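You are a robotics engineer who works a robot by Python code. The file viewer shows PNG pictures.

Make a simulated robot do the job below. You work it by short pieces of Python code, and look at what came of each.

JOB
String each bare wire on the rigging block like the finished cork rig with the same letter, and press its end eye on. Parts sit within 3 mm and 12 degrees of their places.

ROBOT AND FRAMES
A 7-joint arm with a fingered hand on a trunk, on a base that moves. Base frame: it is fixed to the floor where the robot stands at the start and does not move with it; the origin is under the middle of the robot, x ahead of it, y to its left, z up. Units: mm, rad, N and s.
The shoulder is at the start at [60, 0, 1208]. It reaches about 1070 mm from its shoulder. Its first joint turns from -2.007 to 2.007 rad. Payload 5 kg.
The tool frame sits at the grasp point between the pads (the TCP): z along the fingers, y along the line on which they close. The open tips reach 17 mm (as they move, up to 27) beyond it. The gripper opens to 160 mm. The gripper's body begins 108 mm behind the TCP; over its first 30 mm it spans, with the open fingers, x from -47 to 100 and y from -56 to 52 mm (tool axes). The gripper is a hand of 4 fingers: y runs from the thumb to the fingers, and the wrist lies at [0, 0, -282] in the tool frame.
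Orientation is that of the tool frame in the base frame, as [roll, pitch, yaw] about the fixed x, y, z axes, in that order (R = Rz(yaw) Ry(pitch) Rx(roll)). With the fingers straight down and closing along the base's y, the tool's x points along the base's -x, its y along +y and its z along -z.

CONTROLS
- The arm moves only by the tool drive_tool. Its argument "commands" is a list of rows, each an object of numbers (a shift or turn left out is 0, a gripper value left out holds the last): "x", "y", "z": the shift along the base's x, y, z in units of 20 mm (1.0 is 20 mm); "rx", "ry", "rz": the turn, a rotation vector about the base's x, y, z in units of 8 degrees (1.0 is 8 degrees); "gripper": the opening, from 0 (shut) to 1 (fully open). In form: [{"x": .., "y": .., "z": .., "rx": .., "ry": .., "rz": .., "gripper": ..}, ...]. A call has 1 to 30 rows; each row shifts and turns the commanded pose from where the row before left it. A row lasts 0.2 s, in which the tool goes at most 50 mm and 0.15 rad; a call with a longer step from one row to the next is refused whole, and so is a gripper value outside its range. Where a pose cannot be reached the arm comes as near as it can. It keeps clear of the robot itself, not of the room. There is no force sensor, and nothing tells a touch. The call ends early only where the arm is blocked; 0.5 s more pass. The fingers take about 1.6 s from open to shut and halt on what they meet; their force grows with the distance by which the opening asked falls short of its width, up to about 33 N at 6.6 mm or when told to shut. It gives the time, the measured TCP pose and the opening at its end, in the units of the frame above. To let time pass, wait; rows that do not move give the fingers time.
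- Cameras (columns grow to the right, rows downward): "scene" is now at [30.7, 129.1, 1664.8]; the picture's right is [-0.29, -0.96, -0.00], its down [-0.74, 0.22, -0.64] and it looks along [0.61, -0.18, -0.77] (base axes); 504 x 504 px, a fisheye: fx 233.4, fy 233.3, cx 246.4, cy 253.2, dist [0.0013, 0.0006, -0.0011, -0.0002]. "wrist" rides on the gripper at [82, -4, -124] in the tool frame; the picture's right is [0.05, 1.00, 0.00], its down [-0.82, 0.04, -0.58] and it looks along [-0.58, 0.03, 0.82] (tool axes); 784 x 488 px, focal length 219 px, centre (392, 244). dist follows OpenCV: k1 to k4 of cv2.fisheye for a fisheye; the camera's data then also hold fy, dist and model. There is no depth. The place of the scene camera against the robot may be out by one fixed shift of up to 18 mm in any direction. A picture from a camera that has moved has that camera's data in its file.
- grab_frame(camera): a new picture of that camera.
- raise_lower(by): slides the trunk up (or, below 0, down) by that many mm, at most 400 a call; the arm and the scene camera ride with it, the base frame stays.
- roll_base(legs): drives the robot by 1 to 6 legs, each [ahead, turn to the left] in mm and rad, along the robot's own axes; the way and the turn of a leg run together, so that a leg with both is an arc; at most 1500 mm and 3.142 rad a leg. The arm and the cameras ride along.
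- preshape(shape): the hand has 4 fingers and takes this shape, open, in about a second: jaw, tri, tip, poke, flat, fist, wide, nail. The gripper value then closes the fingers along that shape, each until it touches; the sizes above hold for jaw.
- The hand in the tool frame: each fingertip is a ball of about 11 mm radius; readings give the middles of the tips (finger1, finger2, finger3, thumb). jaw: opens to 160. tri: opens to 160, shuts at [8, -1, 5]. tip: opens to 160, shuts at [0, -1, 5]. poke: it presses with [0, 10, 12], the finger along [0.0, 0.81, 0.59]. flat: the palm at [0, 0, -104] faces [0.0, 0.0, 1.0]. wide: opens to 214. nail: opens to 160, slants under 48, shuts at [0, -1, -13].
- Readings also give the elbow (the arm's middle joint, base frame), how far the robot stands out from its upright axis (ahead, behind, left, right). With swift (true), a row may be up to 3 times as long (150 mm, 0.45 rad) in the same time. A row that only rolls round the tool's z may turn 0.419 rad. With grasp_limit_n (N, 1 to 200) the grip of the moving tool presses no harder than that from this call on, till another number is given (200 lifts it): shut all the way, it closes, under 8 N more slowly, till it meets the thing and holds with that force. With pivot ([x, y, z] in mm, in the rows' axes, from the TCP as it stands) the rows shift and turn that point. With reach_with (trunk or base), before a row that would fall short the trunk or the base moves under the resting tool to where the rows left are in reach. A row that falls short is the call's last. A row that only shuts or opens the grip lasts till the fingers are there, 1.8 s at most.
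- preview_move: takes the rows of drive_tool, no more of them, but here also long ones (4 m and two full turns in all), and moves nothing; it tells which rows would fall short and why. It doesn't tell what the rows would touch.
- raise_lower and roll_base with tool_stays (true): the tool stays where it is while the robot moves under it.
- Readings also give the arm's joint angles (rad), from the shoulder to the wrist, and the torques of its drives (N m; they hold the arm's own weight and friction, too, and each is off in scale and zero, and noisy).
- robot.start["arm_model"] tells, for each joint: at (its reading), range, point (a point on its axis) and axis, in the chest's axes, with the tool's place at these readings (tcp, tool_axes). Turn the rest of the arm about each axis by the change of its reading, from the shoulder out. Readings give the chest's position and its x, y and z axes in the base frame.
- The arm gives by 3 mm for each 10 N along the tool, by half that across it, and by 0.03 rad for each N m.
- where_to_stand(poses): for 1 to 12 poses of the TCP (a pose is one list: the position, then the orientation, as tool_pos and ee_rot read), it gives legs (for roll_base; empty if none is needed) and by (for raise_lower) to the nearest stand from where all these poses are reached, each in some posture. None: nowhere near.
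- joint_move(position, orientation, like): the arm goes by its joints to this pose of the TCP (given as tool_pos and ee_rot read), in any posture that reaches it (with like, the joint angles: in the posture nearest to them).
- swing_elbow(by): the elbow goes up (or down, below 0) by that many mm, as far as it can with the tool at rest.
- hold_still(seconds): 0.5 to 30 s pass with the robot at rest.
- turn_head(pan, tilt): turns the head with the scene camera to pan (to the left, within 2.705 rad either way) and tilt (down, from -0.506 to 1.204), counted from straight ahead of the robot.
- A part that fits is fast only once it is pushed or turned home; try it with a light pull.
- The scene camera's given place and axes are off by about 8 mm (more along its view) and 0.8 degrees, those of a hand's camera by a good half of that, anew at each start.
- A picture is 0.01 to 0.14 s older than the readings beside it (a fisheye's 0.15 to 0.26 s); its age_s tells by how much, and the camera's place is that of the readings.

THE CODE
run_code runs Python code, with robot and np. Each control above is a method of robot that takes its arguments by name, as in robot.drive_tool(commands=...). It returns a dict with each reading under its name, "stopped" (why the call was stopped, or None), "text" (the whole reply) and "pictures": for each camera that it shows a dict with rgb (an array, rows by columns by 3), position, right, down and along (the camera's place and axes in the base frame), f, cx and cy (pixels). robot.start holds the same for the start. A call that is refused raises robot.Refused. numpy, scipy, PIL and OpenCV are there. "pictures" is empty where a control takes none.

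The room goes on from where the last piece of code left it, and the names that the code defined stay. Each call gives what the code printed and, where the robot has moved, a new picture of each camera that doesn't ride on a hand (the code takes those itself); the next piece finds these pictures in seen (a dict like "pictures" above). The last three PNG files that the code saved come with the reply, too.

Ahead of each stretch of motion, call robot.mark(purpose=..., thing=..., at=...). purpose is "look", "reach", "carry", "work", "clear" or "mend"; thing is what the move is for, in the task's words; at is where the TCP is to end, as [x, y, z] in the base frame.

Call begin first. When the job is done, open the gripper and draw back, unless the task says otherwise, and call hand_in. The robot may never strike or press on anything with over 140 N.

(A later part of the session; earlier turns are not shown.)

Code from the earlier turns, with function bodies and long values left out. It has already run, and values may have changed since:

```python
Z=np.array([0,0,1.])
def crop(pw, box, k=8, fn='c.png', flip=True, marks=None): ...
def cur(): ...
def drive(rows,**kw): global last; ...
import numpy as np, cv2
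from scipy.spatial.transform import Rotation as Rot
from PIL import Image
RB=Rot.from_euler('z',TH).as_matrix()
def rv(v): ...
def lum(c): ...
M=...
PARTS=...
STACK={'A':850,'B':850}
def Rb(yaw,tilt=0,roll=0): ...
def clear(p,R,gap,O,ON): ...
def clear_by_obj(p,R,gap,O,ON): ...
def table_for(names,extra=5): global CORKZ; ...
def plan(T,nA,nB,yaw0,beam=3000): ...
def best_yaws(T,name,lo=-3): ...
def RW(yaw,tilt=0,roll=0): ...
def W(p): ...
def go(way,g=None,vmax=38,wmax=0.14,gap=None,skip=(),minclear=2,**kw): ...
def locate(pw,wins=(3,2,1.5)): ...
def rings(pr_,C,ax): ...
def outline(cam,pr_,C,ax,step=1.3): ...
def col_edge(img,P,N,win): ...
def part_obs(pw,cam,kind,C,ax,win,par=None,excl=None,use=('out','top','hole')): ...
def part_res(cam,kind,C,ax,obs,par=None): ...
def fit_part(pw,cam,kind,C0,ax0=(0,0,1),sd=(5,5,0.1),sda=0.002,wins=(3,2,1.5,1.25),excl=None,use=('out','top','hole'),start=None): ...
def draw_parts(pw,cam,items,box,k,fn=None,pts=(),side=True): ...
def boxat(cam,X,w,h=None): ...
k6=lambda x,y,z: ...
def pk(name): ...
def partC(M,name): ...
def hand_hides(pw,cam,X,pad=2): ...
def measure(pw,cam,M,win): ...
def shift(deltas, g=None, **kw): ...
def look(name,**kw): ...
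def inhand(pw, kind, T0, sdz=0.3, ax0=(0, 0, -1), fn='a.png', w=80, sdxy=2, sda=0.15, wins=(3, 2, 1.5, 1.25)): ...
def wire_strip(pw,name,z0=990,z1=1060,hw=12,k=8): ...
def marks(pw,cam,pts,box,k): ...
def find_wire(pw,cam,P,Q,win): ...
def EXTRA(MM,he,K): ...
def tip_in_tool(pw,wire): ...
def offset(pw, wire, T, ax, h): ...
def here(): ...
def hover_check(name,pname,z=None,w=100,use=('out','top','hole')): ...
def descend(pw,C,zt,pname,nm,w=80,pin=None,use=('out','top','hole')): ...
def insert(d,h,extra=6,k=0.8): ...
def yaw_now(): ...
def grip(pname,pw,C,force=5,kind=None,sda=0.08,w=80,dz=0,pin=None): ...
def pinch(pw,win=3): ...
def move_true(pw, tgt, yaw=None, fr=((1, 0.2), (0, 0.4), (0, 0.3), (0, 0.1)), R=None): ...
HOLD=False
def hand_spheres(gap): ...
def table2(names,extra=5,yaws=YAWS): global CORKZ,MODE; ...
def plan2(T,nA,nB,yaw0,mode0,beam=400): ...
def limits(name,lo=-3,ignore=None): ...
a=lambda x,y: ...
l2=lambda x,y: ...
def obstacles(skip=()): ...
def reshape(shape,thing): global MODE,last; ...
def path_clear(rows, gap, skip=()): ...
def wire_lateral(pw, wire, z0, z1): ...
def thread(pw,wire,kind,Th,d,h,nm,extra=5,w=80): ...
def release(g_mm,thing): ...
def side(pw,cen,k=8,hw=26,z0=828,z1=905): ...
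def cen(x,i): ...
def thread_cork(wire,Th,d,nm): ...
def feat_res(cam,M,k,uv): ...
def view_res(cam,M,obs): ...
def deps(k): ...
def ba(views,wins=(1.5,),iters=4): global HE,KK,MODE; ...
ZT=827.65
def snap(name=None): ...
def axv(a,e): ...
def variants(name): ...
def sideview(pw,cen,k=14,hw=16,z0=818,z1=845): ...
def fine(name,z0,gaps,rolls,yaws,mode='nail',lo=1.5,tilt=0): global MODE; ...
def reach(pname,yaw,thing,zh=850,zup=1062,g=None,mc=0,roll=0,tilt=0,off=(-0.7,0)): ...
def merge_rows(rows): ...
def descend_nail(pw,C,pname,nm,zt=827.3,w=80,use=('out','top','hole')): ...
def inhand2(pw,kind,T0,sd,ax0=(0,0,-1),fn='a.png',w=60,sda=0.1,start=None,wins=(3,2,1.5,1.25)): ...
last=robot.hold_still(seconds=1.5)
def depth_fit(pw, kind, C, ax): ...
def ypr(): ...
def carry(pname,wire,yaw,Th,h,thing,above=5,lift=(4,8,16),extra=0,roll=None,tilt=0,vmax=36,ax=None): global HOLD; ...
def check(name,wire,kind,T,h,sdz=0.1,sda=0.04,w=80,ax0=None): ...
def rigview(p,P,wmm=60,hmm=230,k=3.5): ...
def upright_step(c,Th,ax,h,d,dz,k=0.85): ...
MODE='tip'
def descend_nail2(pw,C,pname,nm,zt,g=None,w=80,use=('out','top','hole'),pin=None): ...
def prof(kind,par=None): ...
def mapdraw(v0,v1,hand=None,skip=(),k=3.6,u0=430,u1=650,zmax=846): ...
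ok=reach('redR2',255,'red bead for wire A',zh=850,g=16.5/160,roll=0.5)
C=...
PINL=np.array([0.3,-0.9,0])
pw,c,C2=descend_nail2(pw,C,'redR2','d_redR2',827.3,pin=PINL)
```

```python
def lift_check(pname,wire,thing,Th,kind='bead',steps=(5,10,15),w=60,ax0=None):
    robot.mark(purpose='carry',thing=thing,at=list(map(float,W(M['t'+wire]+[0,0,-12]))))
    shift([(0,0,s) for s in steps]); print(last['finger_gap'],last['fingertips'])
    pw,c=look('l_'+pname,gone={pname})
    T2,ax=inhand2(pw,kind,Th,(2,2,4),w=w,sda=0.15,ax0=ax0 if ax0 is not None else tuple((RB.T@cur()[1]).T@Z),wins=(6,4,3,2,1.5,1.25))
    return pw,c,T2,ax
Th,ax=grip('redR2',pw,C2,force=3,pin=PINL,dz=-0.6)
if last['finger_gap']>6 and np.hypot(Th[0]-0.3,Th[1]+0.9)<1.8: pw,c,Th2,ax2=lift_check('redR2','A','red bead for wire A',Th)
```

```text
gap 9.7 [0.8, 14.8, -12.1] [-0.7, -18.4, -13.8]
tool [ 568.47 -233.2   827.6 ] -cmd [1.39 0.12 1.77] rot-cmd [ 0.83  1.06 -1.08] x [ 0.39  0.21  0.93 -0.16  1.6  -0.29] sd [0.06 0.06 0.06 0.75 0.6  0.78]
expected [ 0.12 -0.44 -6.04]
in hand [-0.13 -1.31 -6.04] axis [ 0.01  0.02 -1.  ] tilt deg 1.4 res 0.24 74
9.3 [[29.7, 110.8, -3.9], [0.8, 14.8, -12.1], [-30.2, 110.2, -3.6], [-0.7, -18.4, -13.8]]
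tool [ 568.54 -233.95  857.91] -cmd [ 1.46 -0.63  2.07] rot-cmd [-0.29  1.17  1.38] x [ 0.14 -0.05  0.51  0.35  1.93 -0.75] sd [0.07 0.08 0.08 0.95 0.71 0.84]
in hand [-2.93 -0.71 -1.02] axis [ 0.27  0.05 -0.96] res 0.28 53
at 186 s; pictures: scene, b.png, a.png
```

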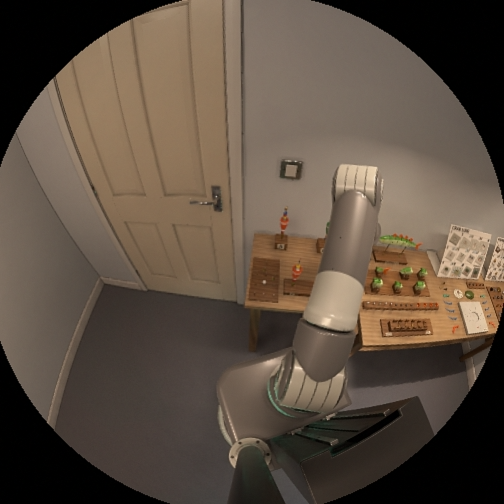

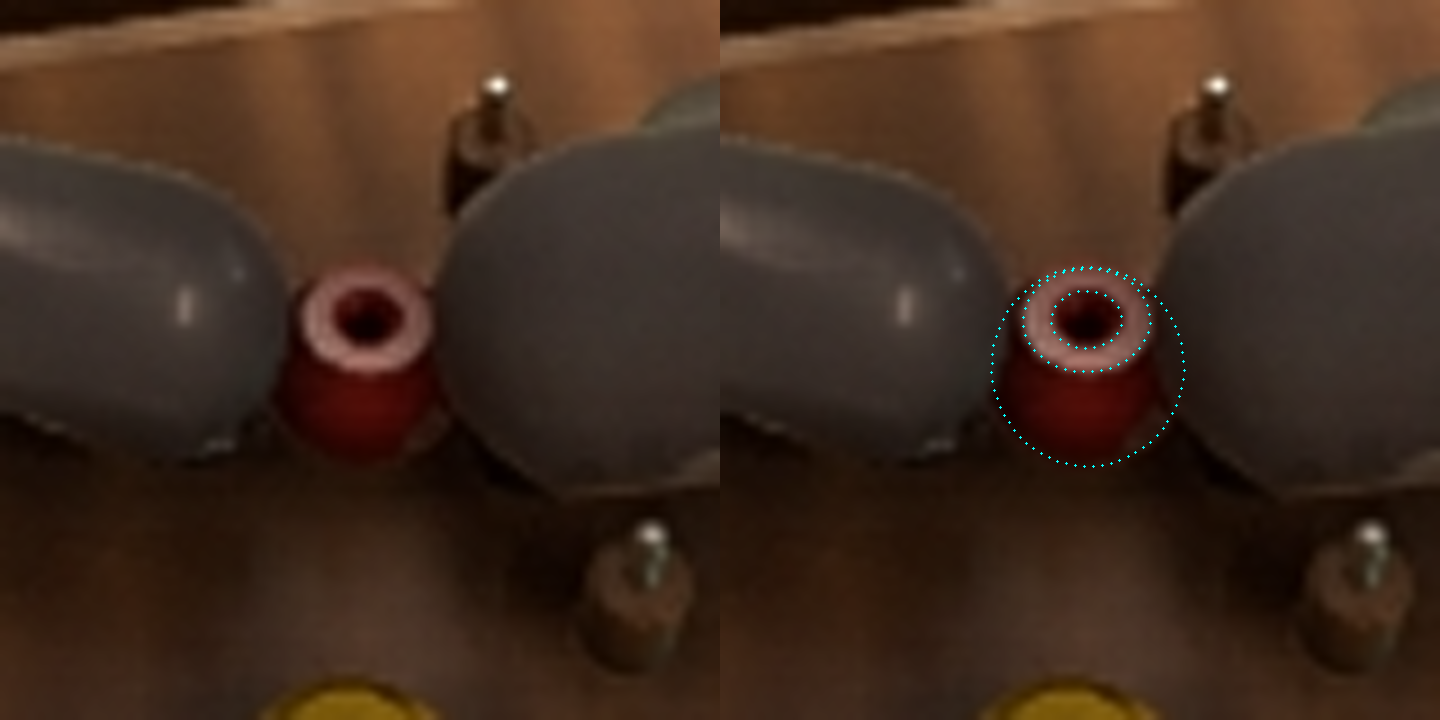

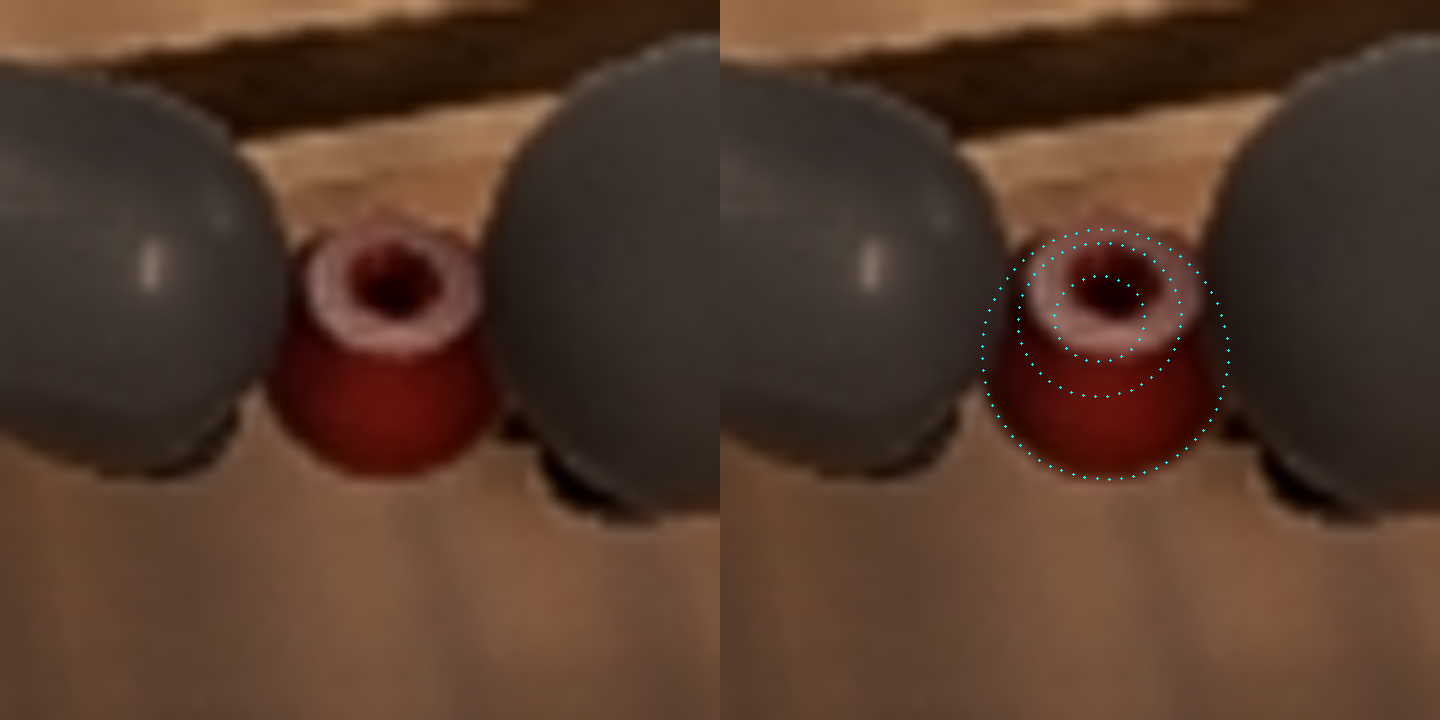

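```python
Th2,ax2=inhand2(pw,'bead',Th,(2,2,0.5),w=60,sda=0.1,ax0=(0,0,-1))
for tilt in (-20,0,10,20,30,40):
    print('tilt',tilt); 
    global_keep=MODE; O,ON=obstacles(('blue1','redR2')); P=PARTS['blue1'][1]
    for roll in (0,-4):
        out=[]
        for y in range(35,376,3):
            R=Rb(y,tilt,roll); ctr=np.array([0,-0.9,-12.8]); 
            p=np.r_[P[:2],ZT+12.6-0.1*roll]-R@ctr
            p[:2]=P[:2]-(R@ctr)[:2]-(R[:2,2]/-R[2,2])*5.6
            cl=min([clear(p,R,g,O,ON) for g in (16,10)],key=lambda a:a[0])
            if cl[0]>0: out.append('%d:%.1f(%s-%s)'%(y,cl[0],cl[1][:3],cl[2]))
        print(roll,' '.join(out))
print(Rb(90,10,0))
```

```text
in hand [ 0.02 -0.91 -6.17] axis [ 0.02 -0.05 -1.  ] res 0.16 73
tilt -20
0 260:1.0(thu-peg) 263:1.7(fin-peg) 266:0.6(spl-peg) 305:0.3(thu-peg) 308:0.9(fin-peg) 311:0.1(fin-peg)
-4 263:1.0(thu-peg) 266:3.2(thu-peg) 308:0.1(thu-peg) 311:1.0(fin-peg) 314:0.2(fin-peg)
tilt 0
0 83:0.3(fin-peg) 86:2.2(fin-peg) 89:4.3(fin-peg) 92:4.4(thu-peg) 95:2.8(thu-peg) 98:1.1(fin-peg)
-4 56:0.2(thu-peg) 80:0.3(thu-peg) 83:1.7(thu-peg) 86:3.4(thu-peg) 89:5.2(thu-peg) 92:3.3(thu-peg) 95:1.5(thu-peg) 98:0.0(thu-peg)
tilt 10
0 80:0.5(thu-peg) 83:1.4(thu-peg) 86:2.7(thu-peg) 89:4.3(thu-peg) 92:2.8(fin-peg) 95:0.8(fin-peg) 125:0.0(fin-peg)
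-4 83:0.3(thu-peg) 86:2.0(thu-peg) 89:3.7(thu-peg) 92:4.1(fin-peg) 95:2.5(fin-peg) 98:1.1(fin-peg)
tilt 20
0 83:0.0(thu-peg) 86:1.0(thu-peg) 89:2.4(thu-peg) 92:0.6(fin-peg) 128:0.4(thu-peg)
-4 89:1.8(thu-peg) 92:1.5(fin-peg) 95:0.1(fin-peg)
tilt 30
0 131:0.1(thu-peg)
-4 
tilt 40
0 
-4 
[[-0.   -1.    0.  ]
 [-0.98  0.    0.17]
 [-0.17  0.   -0.98]]
at 186 s; pictures: a.png
```

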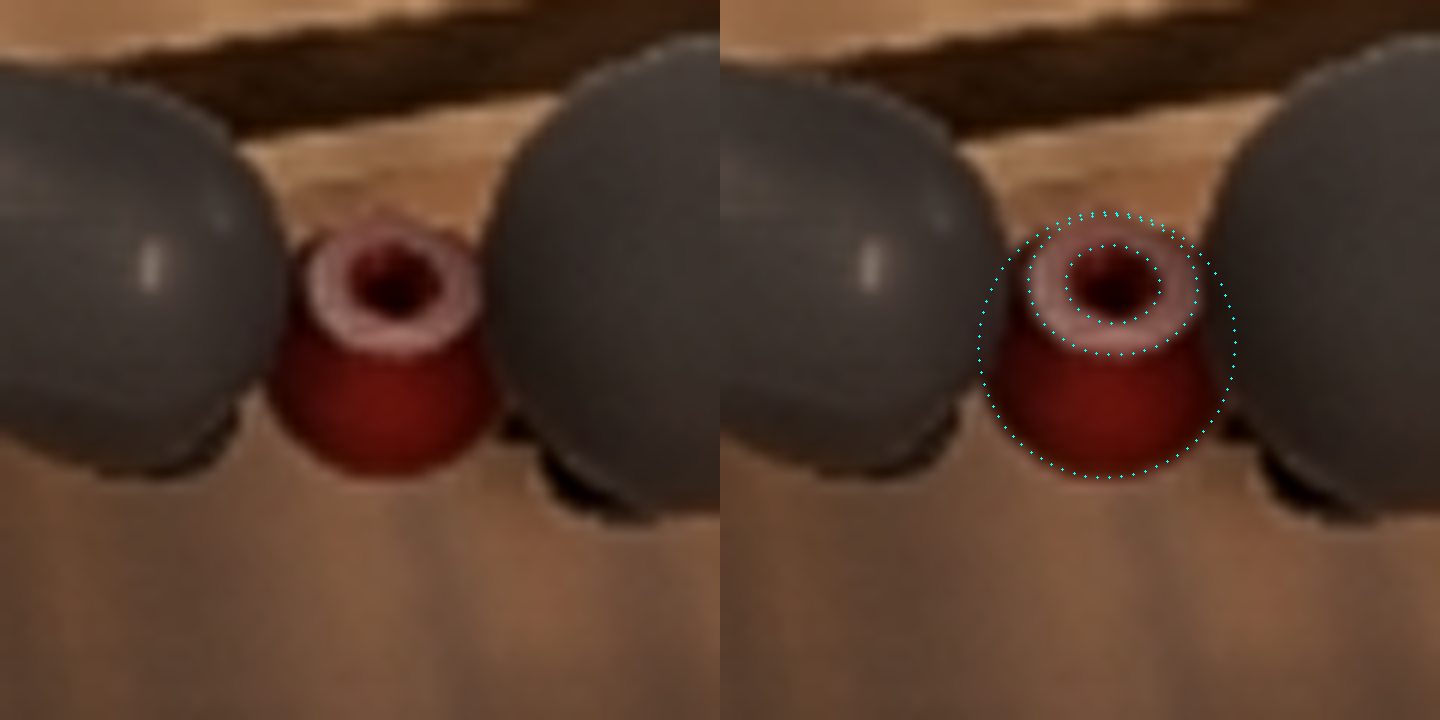

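```python
def wire_yaws(wire,z,yaws,gaps=(10,21),roll=0):
    global HOLD
    O,ON=obstacles(()); k=np.linalg.norm(O[:,:2]-M['t'+wire][:2],axis=1)>2; O=O[k]; ON=[n for n,a in zip(ON,k) if a]; HOLD=True
    print(' '.join('%d:%.0f'%(y,min(clear(np.r_[M['t'+wire][:2],z],Rb(y,0,roll),g,O,ON)[0] for g in gaps)) for y in yaws)); HOLD=False
wire_yaws('A',1008,range(100,260,10))
Th=Th2
ok=carry('redR2','A',222,Th,12,'red bead for wire A',lift=(18,),vmax=34)
if ok: pw,c,Th,ax,d=check('w_redR2','A','bead',Th,12,sdz=0.3)
```

```text
100:71 110:58 120:44 130:30 140:14 150:-2 160:-17 170:-8 180:9 190:-8 200:-17 210:-2 220:15 230:30 240:44 250:58
16 (np.float64(12.258257448696455), 'thumb', 'wireB', array([ 540., -132., 1041.])) every row is in reach
tcpB [ 503.79    3.82 1031.96] rot [-3.127, 0.0, 0.325] gap 9.2 q [-0.161, 0.377, -0.716, 2.077, 0.099, 0.951, 0.223] t 189.7
tool [ 504.22    2.85 1032.8 ] -cmd [ 0.43 -0.97  0.83] rot-cmd [ 4.51 -0.76 -4.39] x [-0.19 -0.61 -0.18 -1.22 -0.17  1.33] sd [0.27 0.32 0.16 1.05 1.04 0.52]
in hand [ 0.03 -0.87 -6.08] axis [-0.   -0.03 -1.  ] tilt deg 1.0 res 0.17 65
offset [ 0.95  0.27 -5.25] in tool [0.89 0.51 5.24] gap 9.2
at 190 s; pictures: scene, a.png
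```

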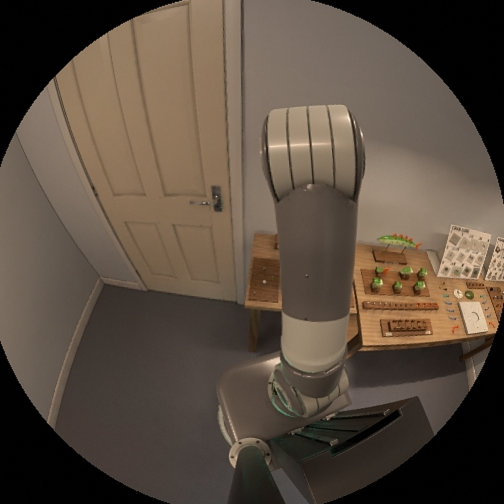

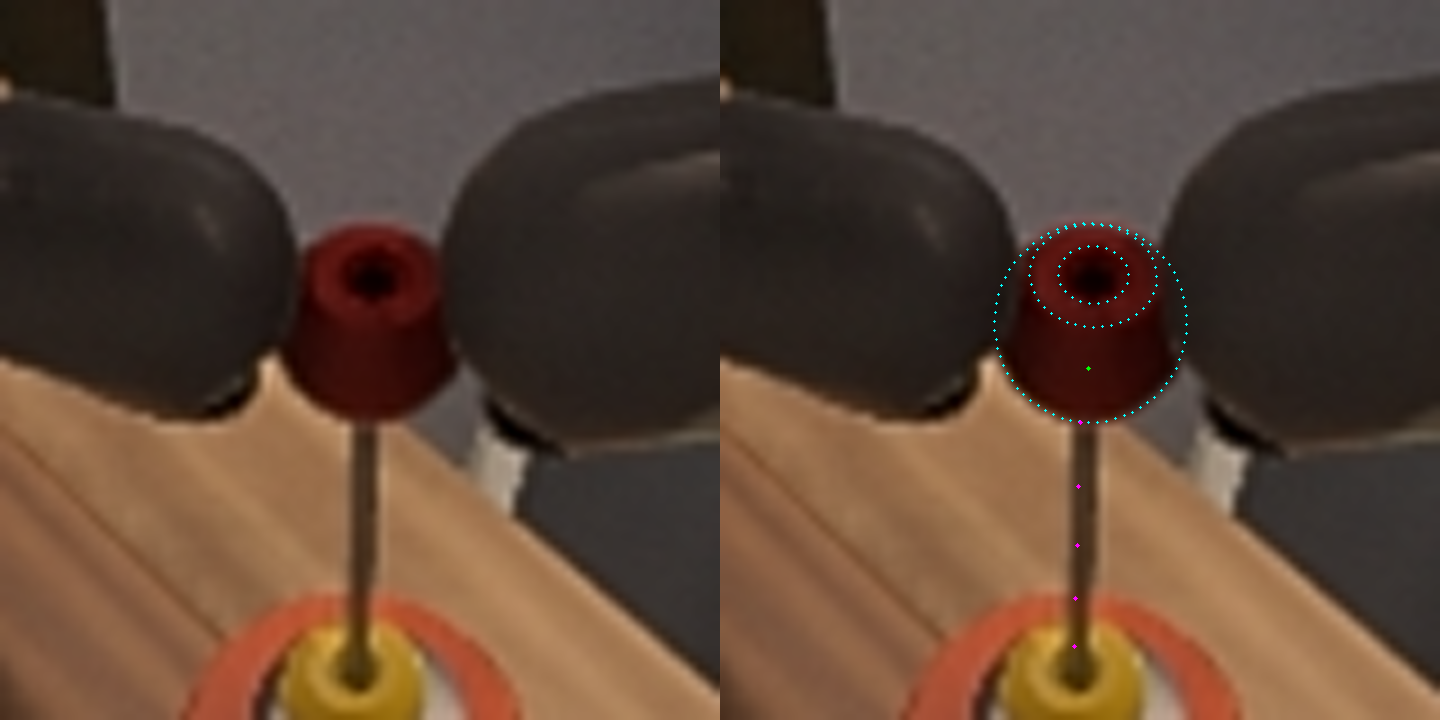

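```python
print(wire_lateral(pw,'A',992,1018))
ok=thread(pw,'A','bead',Th,d,12,'t_redR2',extra=4)
```

```text
(0.5851781316901583, 0.5049608979104311, 0.046909853464982165, array([-0.69,  0.73,  0.  ]))
lateral 0.12 0.48 d [ 0.75  0.49 -5.25]
tool [ 505.75    3.48 1011.62] -cmd [ 1.37 -0.72  0.91] rot-cmd [ 5.52 -1.86 -4.73] x [-0.02 -0.67 -0.07 -0.53  2.16 -1.  ] sd [0.11 0.25 0.12 0.92 0.71 0.47]
in hand [ 0.04 -0.91 -6.07] axis [ 0.01 -0.03 -1.  ] tilt deg 1.5 res 0.17 69
offset [-0.52 -0.33 15.93] in tool [ -0.63  -0.33 -15.93] gap 9.2
threaded
at 191 s; pictures: scene, a.png, thr.png
```

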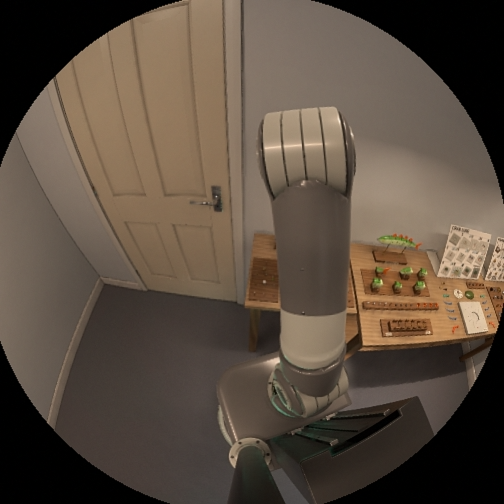

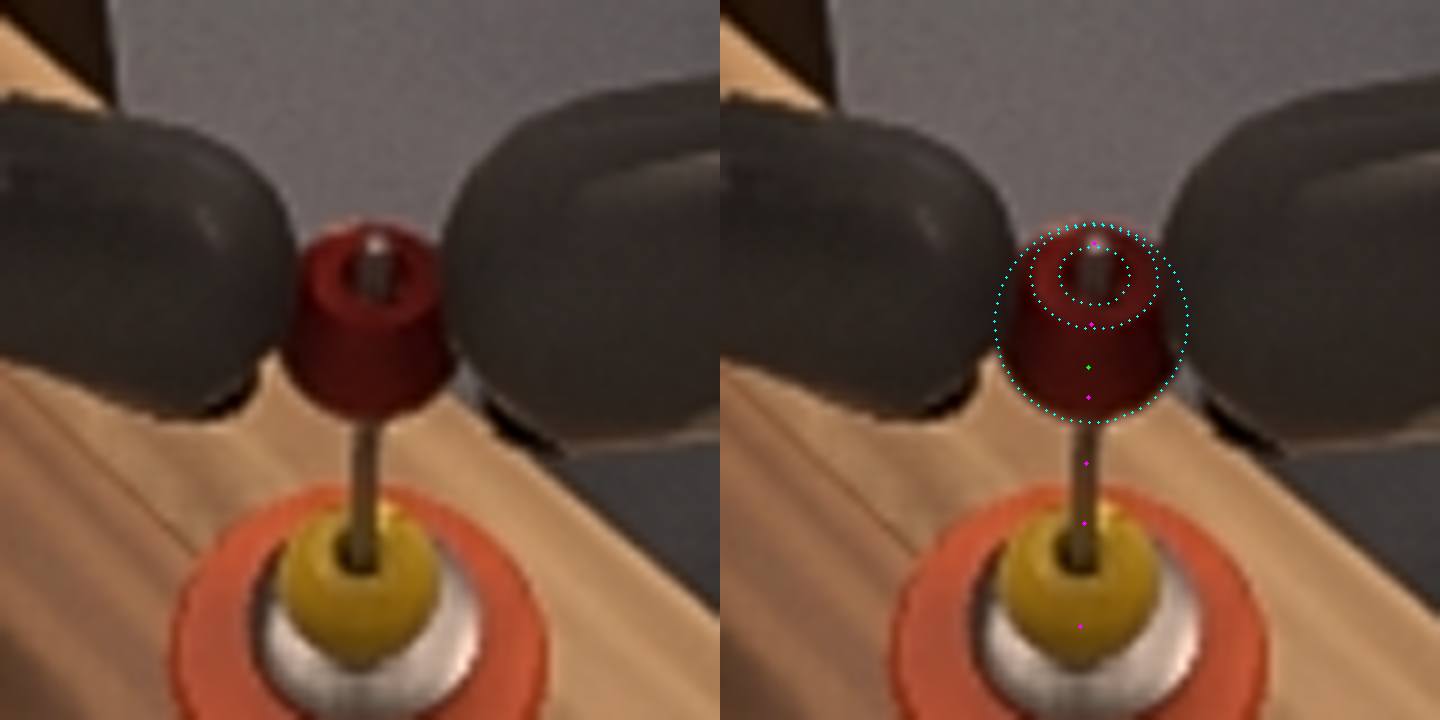

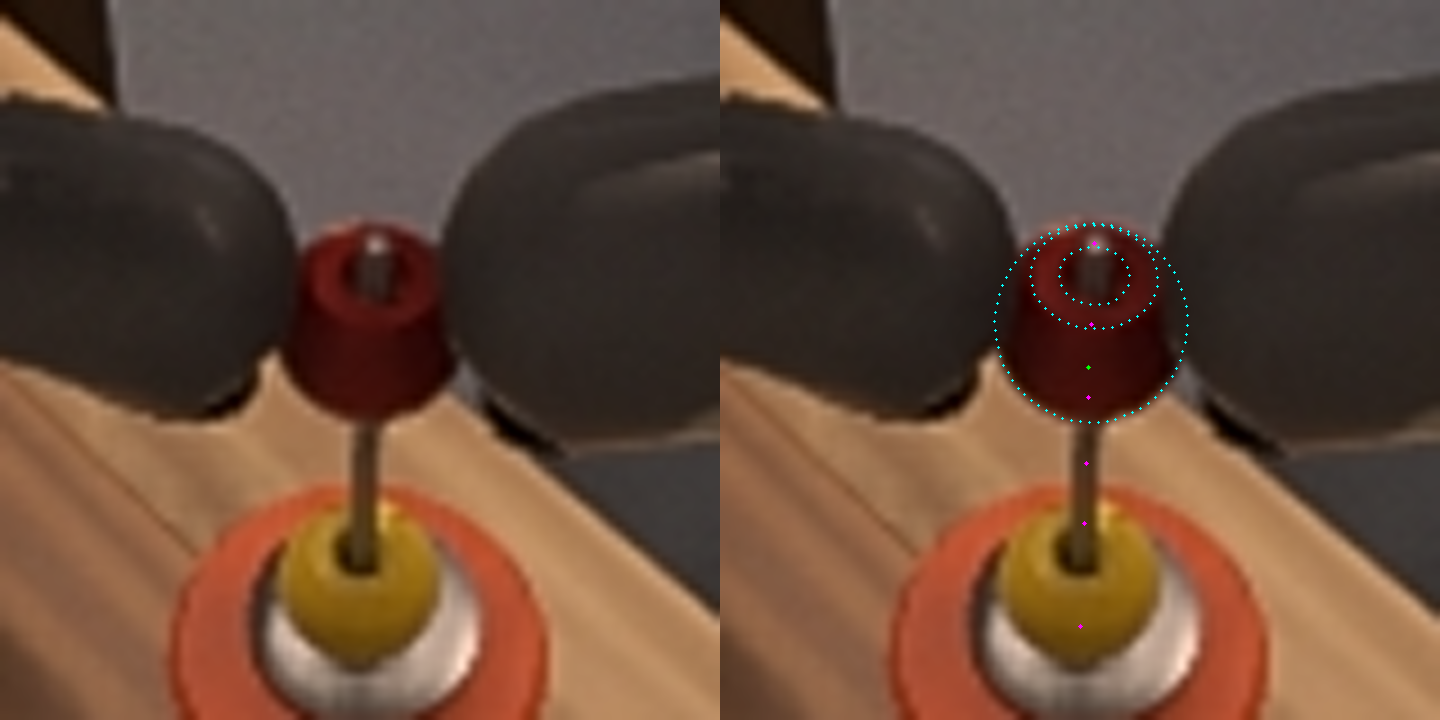

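```python
def long_rows(way):
    p,R=cur(); rows=[]
    for a,Rn in way:
        a=W(np.array(a,float)); Rn=RB@Rn
        r=np.degrees(Rot.from_matrix(Rn@R.T).as_rotvec())/8
        rows.append(dict(zip(('x','y','z','rx','ry','rz'),map(float,np.r_[(a-p)/20,r])))); p,R=a,Rn
    return rows
def Rlevel(yaw,a):
    # hand pose in which the tool direction a points straight up and the fingers point along -yaw
    R0=Rb(yaw,-90,0); v=R0@a; r=np.cross(v,Z); r=r/np.linalg.norm(r)*np.arccos(v@Z); return rv(r)@R0
a_=np.array([0.96,0.27,0.005]); a_/=np.linalg.norm(a_)
for ye in (110,90,70,50,30):
    RL=Rlevel(ye,a_); Rp=Rb(90,10,0); mid=rv(Rot.from_matrix(RL@Rp.T).as_rotvec()*0.5)@Rp
    way=[(here()+[0,0,55],Rb(222,0,0)),([502,-100,1068],Rb(150,5,0)),([500,-190,1000],Rp),([500,-190,828],Rp),([500,-190,1060],Rp),([502,-100,1100],mid),([504,4,1070],RL),([504,4,1015],RL)]
    r=robot.preview_move(commands=long_rows(way)); print(ye,r['text'][:700])
print(robot.start['arm_model'])
```

```text
110 every row is in reach
fingertips at the last pose, as now bent (base frame): [[367.0, -189.0, 1075.0], [451.0, -186.0, 1020.0], [351.0, -188.0, 1017.0], [483.0, -186.0, 1011.0]]
90 every row is in reach
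fingertips at the last pose, as now bent (base frame): [[376.0, -156.0, 1075.0], [456.0, -182.0, 1020.0], [362.0, -150.0, 1017.0], [486.0, -193.0, 1011.0]]
70 every row is in reach
fingertips at the last pose, as now bent (base frame): [[396.0, -128.0, 1075.0], [463.0, -180.0, 1020.0], [385.0, -117.0, 1017.0], [487.0, -200.0, 1011.0]]
50 every row is in reach
fingertips at the last pose, as now bent (base frame): [[424.0, -109.0, 1075.0], [469.0, -180.0, 1020.0], [417.0, -95.0, 1017.0], [485.0, -208.0, 1011.0]]
30 would fall short: row 7, 8 (row 7: joint 6 at its end (1 is at the shoulder); short by 23.0 mm and 0.209 rad; no clear posture reaches the last pose from here; it does with the base 100.0 mm ahead and 0.0 to the left; it does with the tool turned by [0.017, -0.07, 0.244] rad about the base axes; with reach_with the robot looks for a place from which the rows are in reach)
fingertips at the last pose, as now bent (base frame): [[458.0, -100.0, 1075.0], [475.0, -183.0, 1020.0], [456.0, -85.0, 1017.0], [481.0, -214.0, 1011.0]]
{'at': [0.81629, 0.27227, -1.08245, 1.83818, -0.13998, 1.40185, 2.33054], 'range': [[-1.95477, 1.95477], [-0.31416, 2.70526], [-2.56563, 2.56563], [0.03491, 2.56563], [-2.86234, 2.86234], [-2.86234, 2.86234], [-3.00197, 3.00197]], 'point': [[60.0, 0.1, -99.9], [60.0, 0.1, 0.1], [81.4, -22.6, 111.9], [118.1, -112.6, 367.7], [75.0, -236.7, 355.8], [-24.2, -463.7, 255.2], [-24.2, -463.7, 185.2]], 'axis': [[0.0, -0.0001, -1.0], [0.7287, 0.6849, -0.0001], [0.1842, -0.1959, 0.9632], [0.9244, -0.2985, -0.2375], [-0.3708, -0.8491, -0.3762], [0.5963, -0.628, -0.5], [0.0001, -0.0001, -1.0]], 'slides': [False, False, False, False, False, False, False], 'tcp': [-24.1, -463.7, -26.5], 'tool_axes': [[-1.0, 0.0002, -0.0001], [0.0002, 1.0, -0.0001], [0.0001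, -0.0001, -1.0]]}
at 191 s; pictures: scene
```

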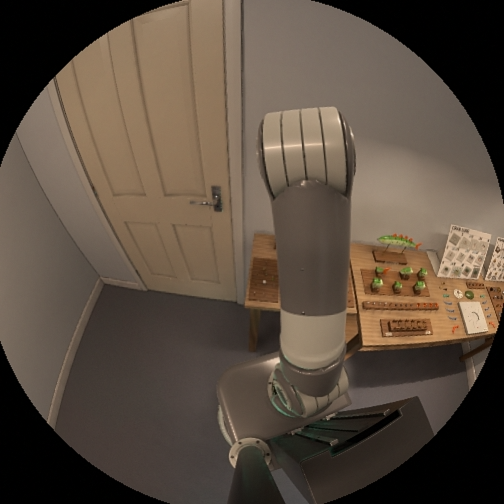

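```python
release(20,'red bead for wire A'); STACK['A']+=12
pw,c=look('r_redR2'); crop(pw,(300,190,480,370),k=4,fn='b.png')
ok=reach('blue1',90,'blue bead for wire A',zh=851,g=16.5/160,roll=-1,tilt=10,off=(-1.5,1.2))
def lying(nm,C0,a0,w=70):
    pw,c=look(nm)
    C,ax,e,n=fit_part(pw,c,'bead',np.array(C0),tuple(a0),sd=(5,5,0.1),sda=0.25,excl=lambda p,N:hand_hides(pw,c,c.ray(p),0.5))
    print('part',C,'axis',ax,'res',round(e,2),n,'in tool',c.tR.T@(C-c.tp),c.tR.T@ax)
    draw_parts(pw,c,[('bead',C,ax)],boxat(c,C,w),720//w,'a.png'); return pw,c,C,ax
if ok: pw,c,C,axb=lying('h_blue1',PARTS['blue1'][1],(-0.27,-0.95,-0.17))
```

```text
gap 19.0
tool [ 505.95    3.76 1011.64] -cmd [ 1.56 -0.45  0.92] rot-cmd [ 4.67 -1.64 -4.74] x [ 0.11 -0.48 -0.1   0.08  2.04  0.09] sd [0.12 0.25 0.12 0.93 0.72 0.43]
22 (np.float64(14.657099979355216), 'thumb', 'wireB', array([ 501., -134., 1036.])) every row is in reach
tcpB [ 499.06 -188.61  851.  ] rot [3.124, 0.174, -1.98] gap 16.6 q [0.227, 1.08, -0.915, 1.868, 0.862, 1.213, 1.428] t 197.5
tool [ 500.73 -188.04  850.99] -cmd [ 1.67  0.57 -0.01] rot-cmd [ 3.08  1.39 -0.05] x [ 0.73  0.51 -0.12 -1.27 -1.62 -0.88] sd [0.08 0.04 0.06 0.38 0.74 0.36]
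part [ 500.11 -189.47  834.65] axis [-0.29 -0.95 -0.16] res 0.24 75 in tool [ 4.23  0.4  15.85] [ 0.96  0.29 -0.  ]
at 198 s; pictures: scene, b.png, a.png
```

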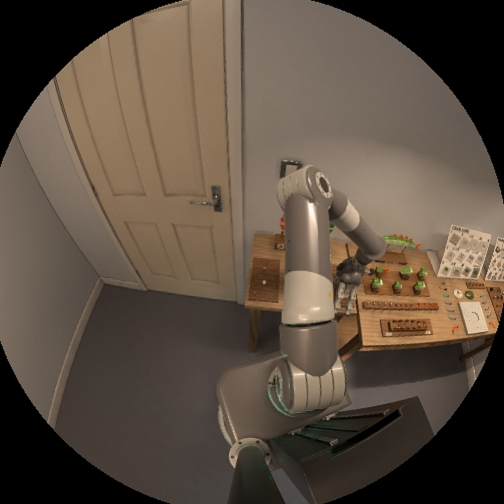

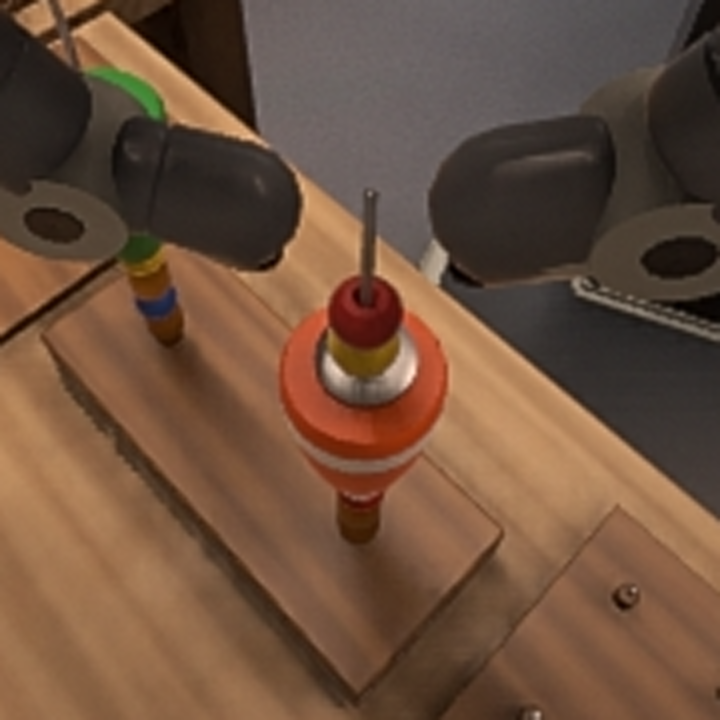

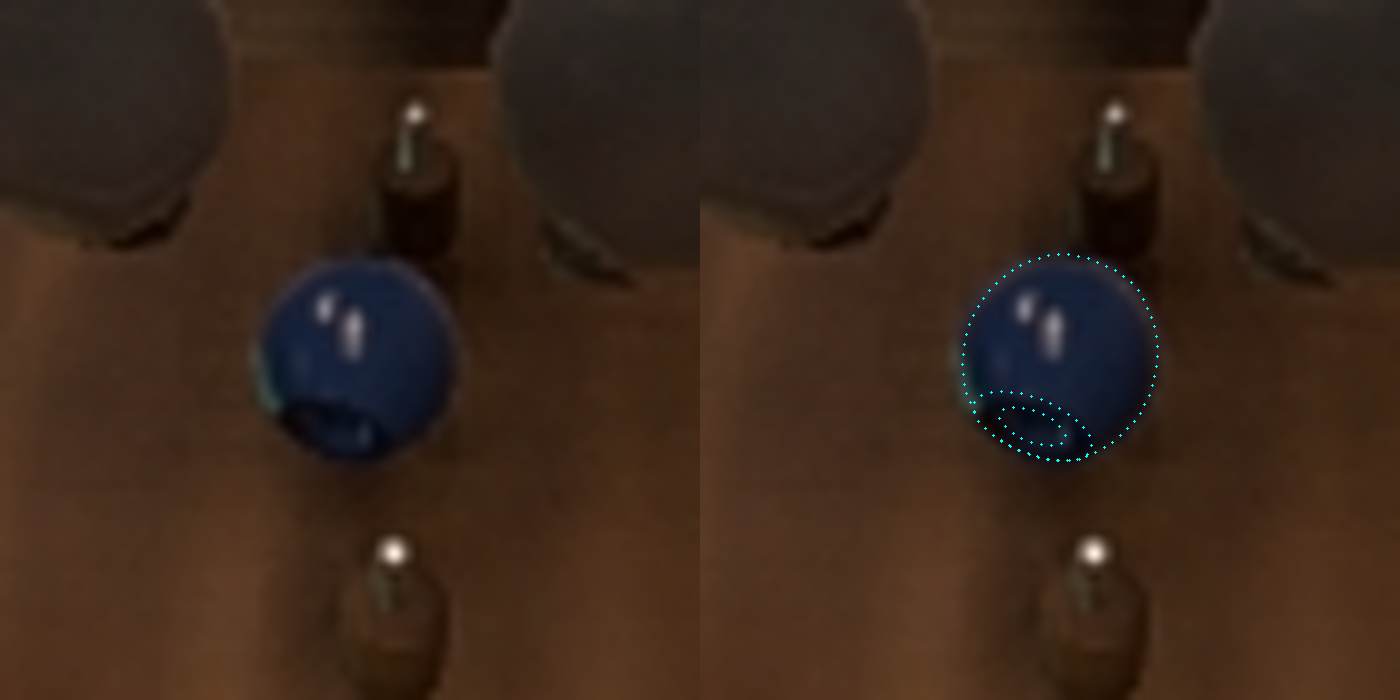

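```python
T=np.array([0.2,-0.9,-6.9]); tgt=np.r_[(C-c.tR@T)[:2],827.6]; d=tgt-c.tp; print(d)
shift([(d[0],d[1],d[2]*0.2),(0,0,d[2]*0.4),(0,0,d[2]*0.28),(0,0,d[2]*0.12)])
pw,c,C2,axb=lying('d_blue1',C,axb); print(last['fingertips'],last['finger_gap'])
```

```text
[ -1.62  -0.05 -23.39]
tool [ 498.76 -189.62  828.55] -cmd [ 1.33 -0.95  0.94] rot-cmd [ 1.55  2.3  -0.79] x [ 0.33 -0.04  0.1  -1.12 -1.01 -1.07] sd [0.07 0.03 0.05 0.37 0.61 0.34]
part [ 500.1  -189.45  834.65] axis [-0.21 -0.96 -0.19] res 0.24 81 in tool [-1.21 -1.25 -6.  ] [0.98 0.21 0.02]
[[30.0, 122.2, -13.1], [0.7, 19.0, -12.8], [-29.2, 125.1, -15.5], [0.7, -20.4, -14.7]] 16.6
at 199 s; pictures: scene, a.png
```

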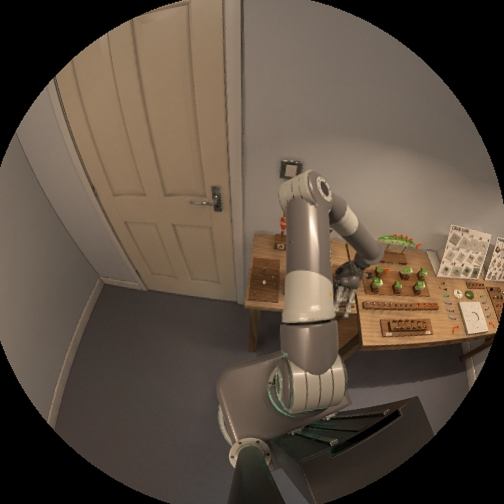

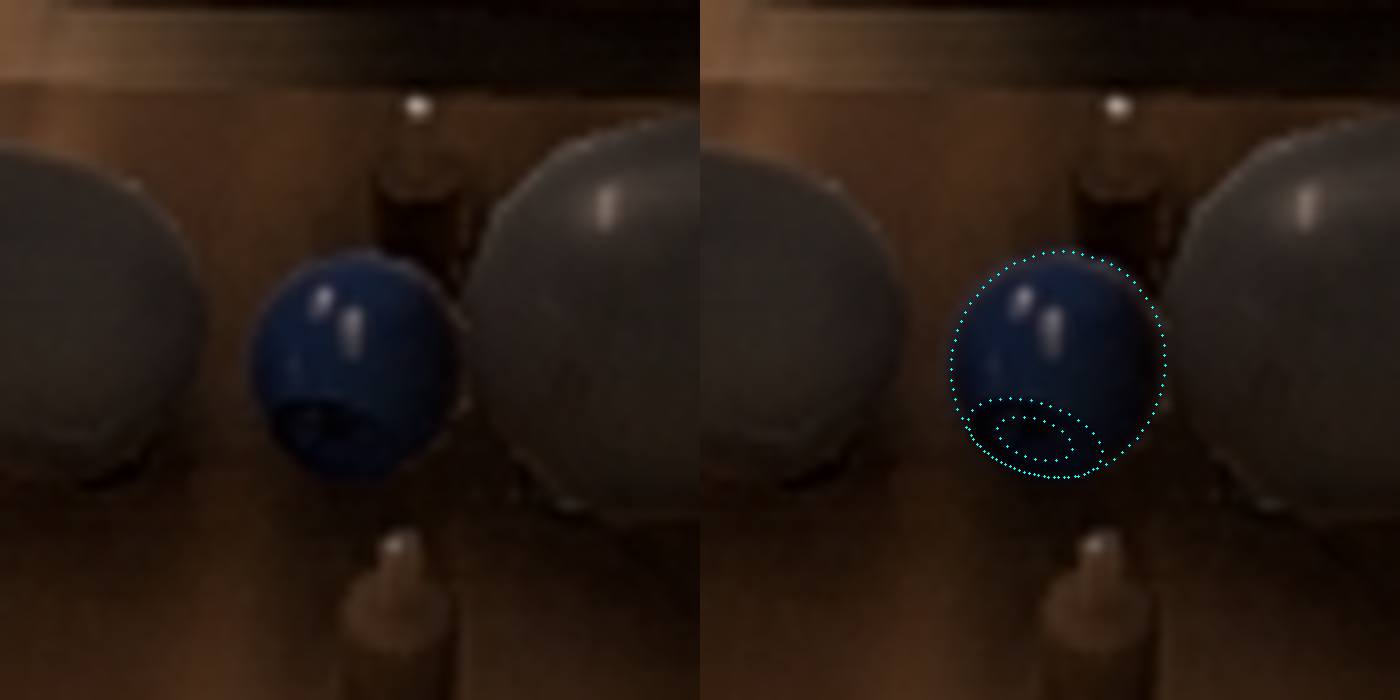

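```python
e=c.tR.T@(C2-c.tp)-np.array([0.1,-0.9,-6.8]); dd=c.tR@e; print(dd)
drive([dict(zip('xyz',map(float,W([dd[0]*.9,dd[1]*.9,-0.8])/20))),{},{'gripper':0.0}],grasp_limit_n=3)
print(last['finger_gap'],last['fingertips'])
pw,c=look('c_blue1',gone={'blue1'}); T0=c.tR.T@(C2-c.tp); print('expected',T0)
Th,ax=inhand2(pw,'bead',T0,(2,2,0.3),ax0=tuple(c.tR.T@axb),sda=0.25,w=60)
```

```text
[ 0.33  1.43 -0.57]
10.7 [[29.8, 118.1, -9.8], [0.5, 15.7, -11.4], [-29.9, 114.1, -6.2], [-0.5, -17.7, -14.0]]
tool [ 499.35 -188.51  827.86] -cmd [ 1.61 -1.13  1.04] rot-cmd [ 1.26  2.47 -0.42] x [ 0.66 -0.42  0.53 -1.14 -1.   -0.15] sd [0.06 0.03 0.05 0.32 0.58 0.35]
expected [-0.23 -0.65 -6.86]
in hand [-0.62 -0.19 -6.88] axis [ 1.   -0.02  0.02] res 0.38 68
at 200 s; pictures: scene, a.png
```

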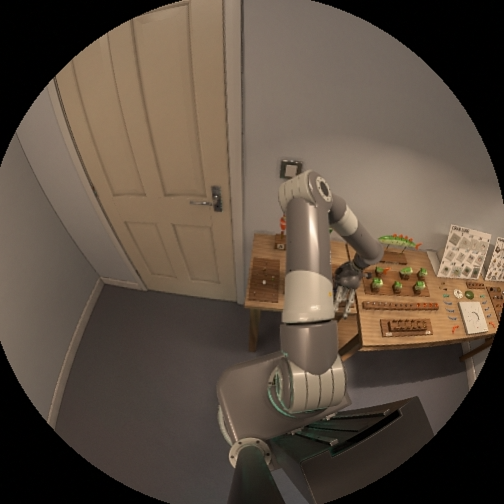

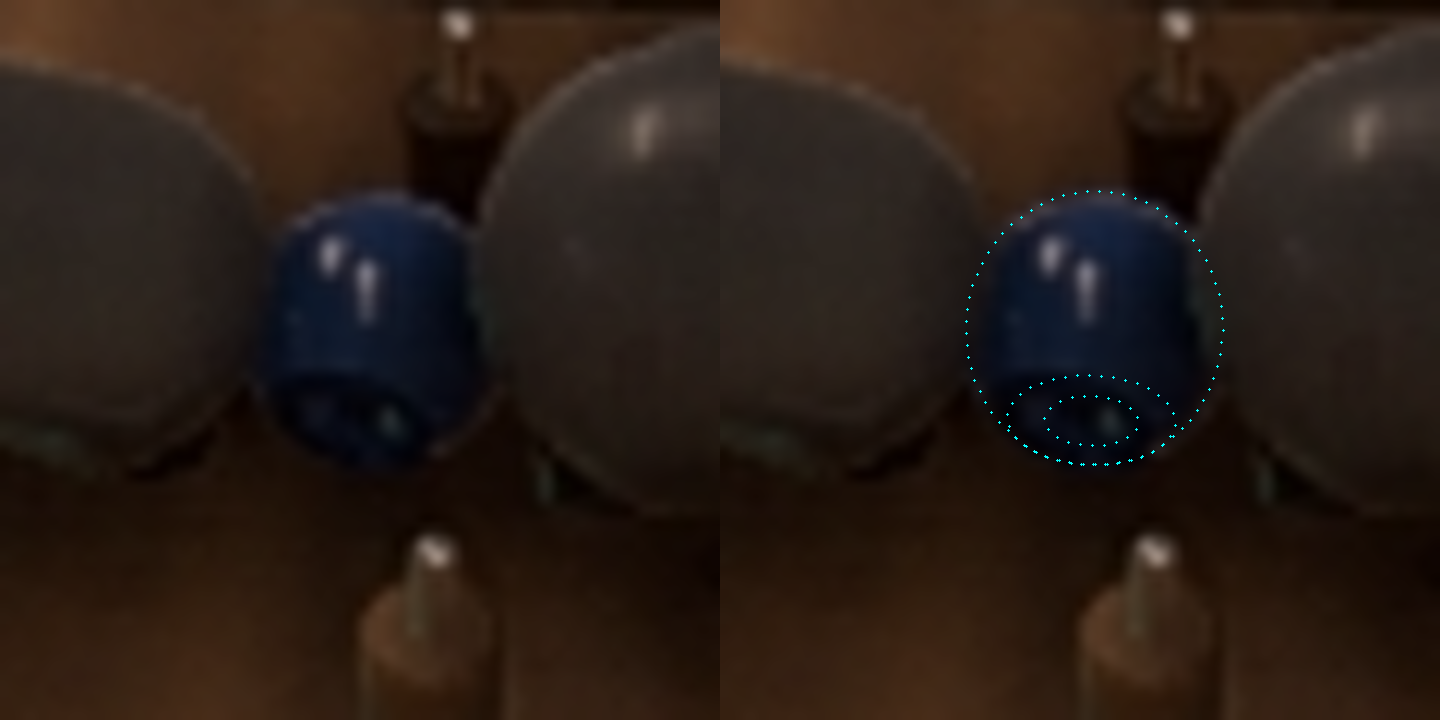

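```python
robot.mark(purpose='carry',thing='blue bead for wire A',at=list(map(float,W(M['tA']+[0,0,-10]))))
shift([(0,0,5),(0,0,10),(0,0,15),(0,-2,20),(0,-3,20)]); print(last['finger_gap'],last['fingertips'])
pw,c=look('l_blue1',gone={'blue1'})
Th2,ax=inhand2(pw,'bead',np.array([-0.4,-0.6,-6.9]),(2,2,0.5),ax0=(0.97,0.24,0.01),sda=0.2,w=45)
im=crop(pw,(372,215,432,275),k=12,fn=None); Image.fromarray((255*(im/255.)**0.55).astype('uint8')).save('b.png')
```

```text
10.5 [[29.8, 115.2, -7.4], [0.5, 15.7, -11.4], [-30.7, 111.4, -4.2], [-0.5, -17.7, -14.0]]
tool [ 498.8  -193.3   897.81] -cmd [ 1.07 -0.92  0.99] rot-cmd [3.21 1.96 0.69] x [-0.04 -0.29  0.74  0.32 -1.55 -1.77] sd [0.13 0.1  0.09 0.45 0.93 0.38]
in hand [ 0.15 -0.37 -6.71] axis [1.   0.02 0.08] res 0.29 68
at 202 s; pictures: scene, a.png, b.png
```

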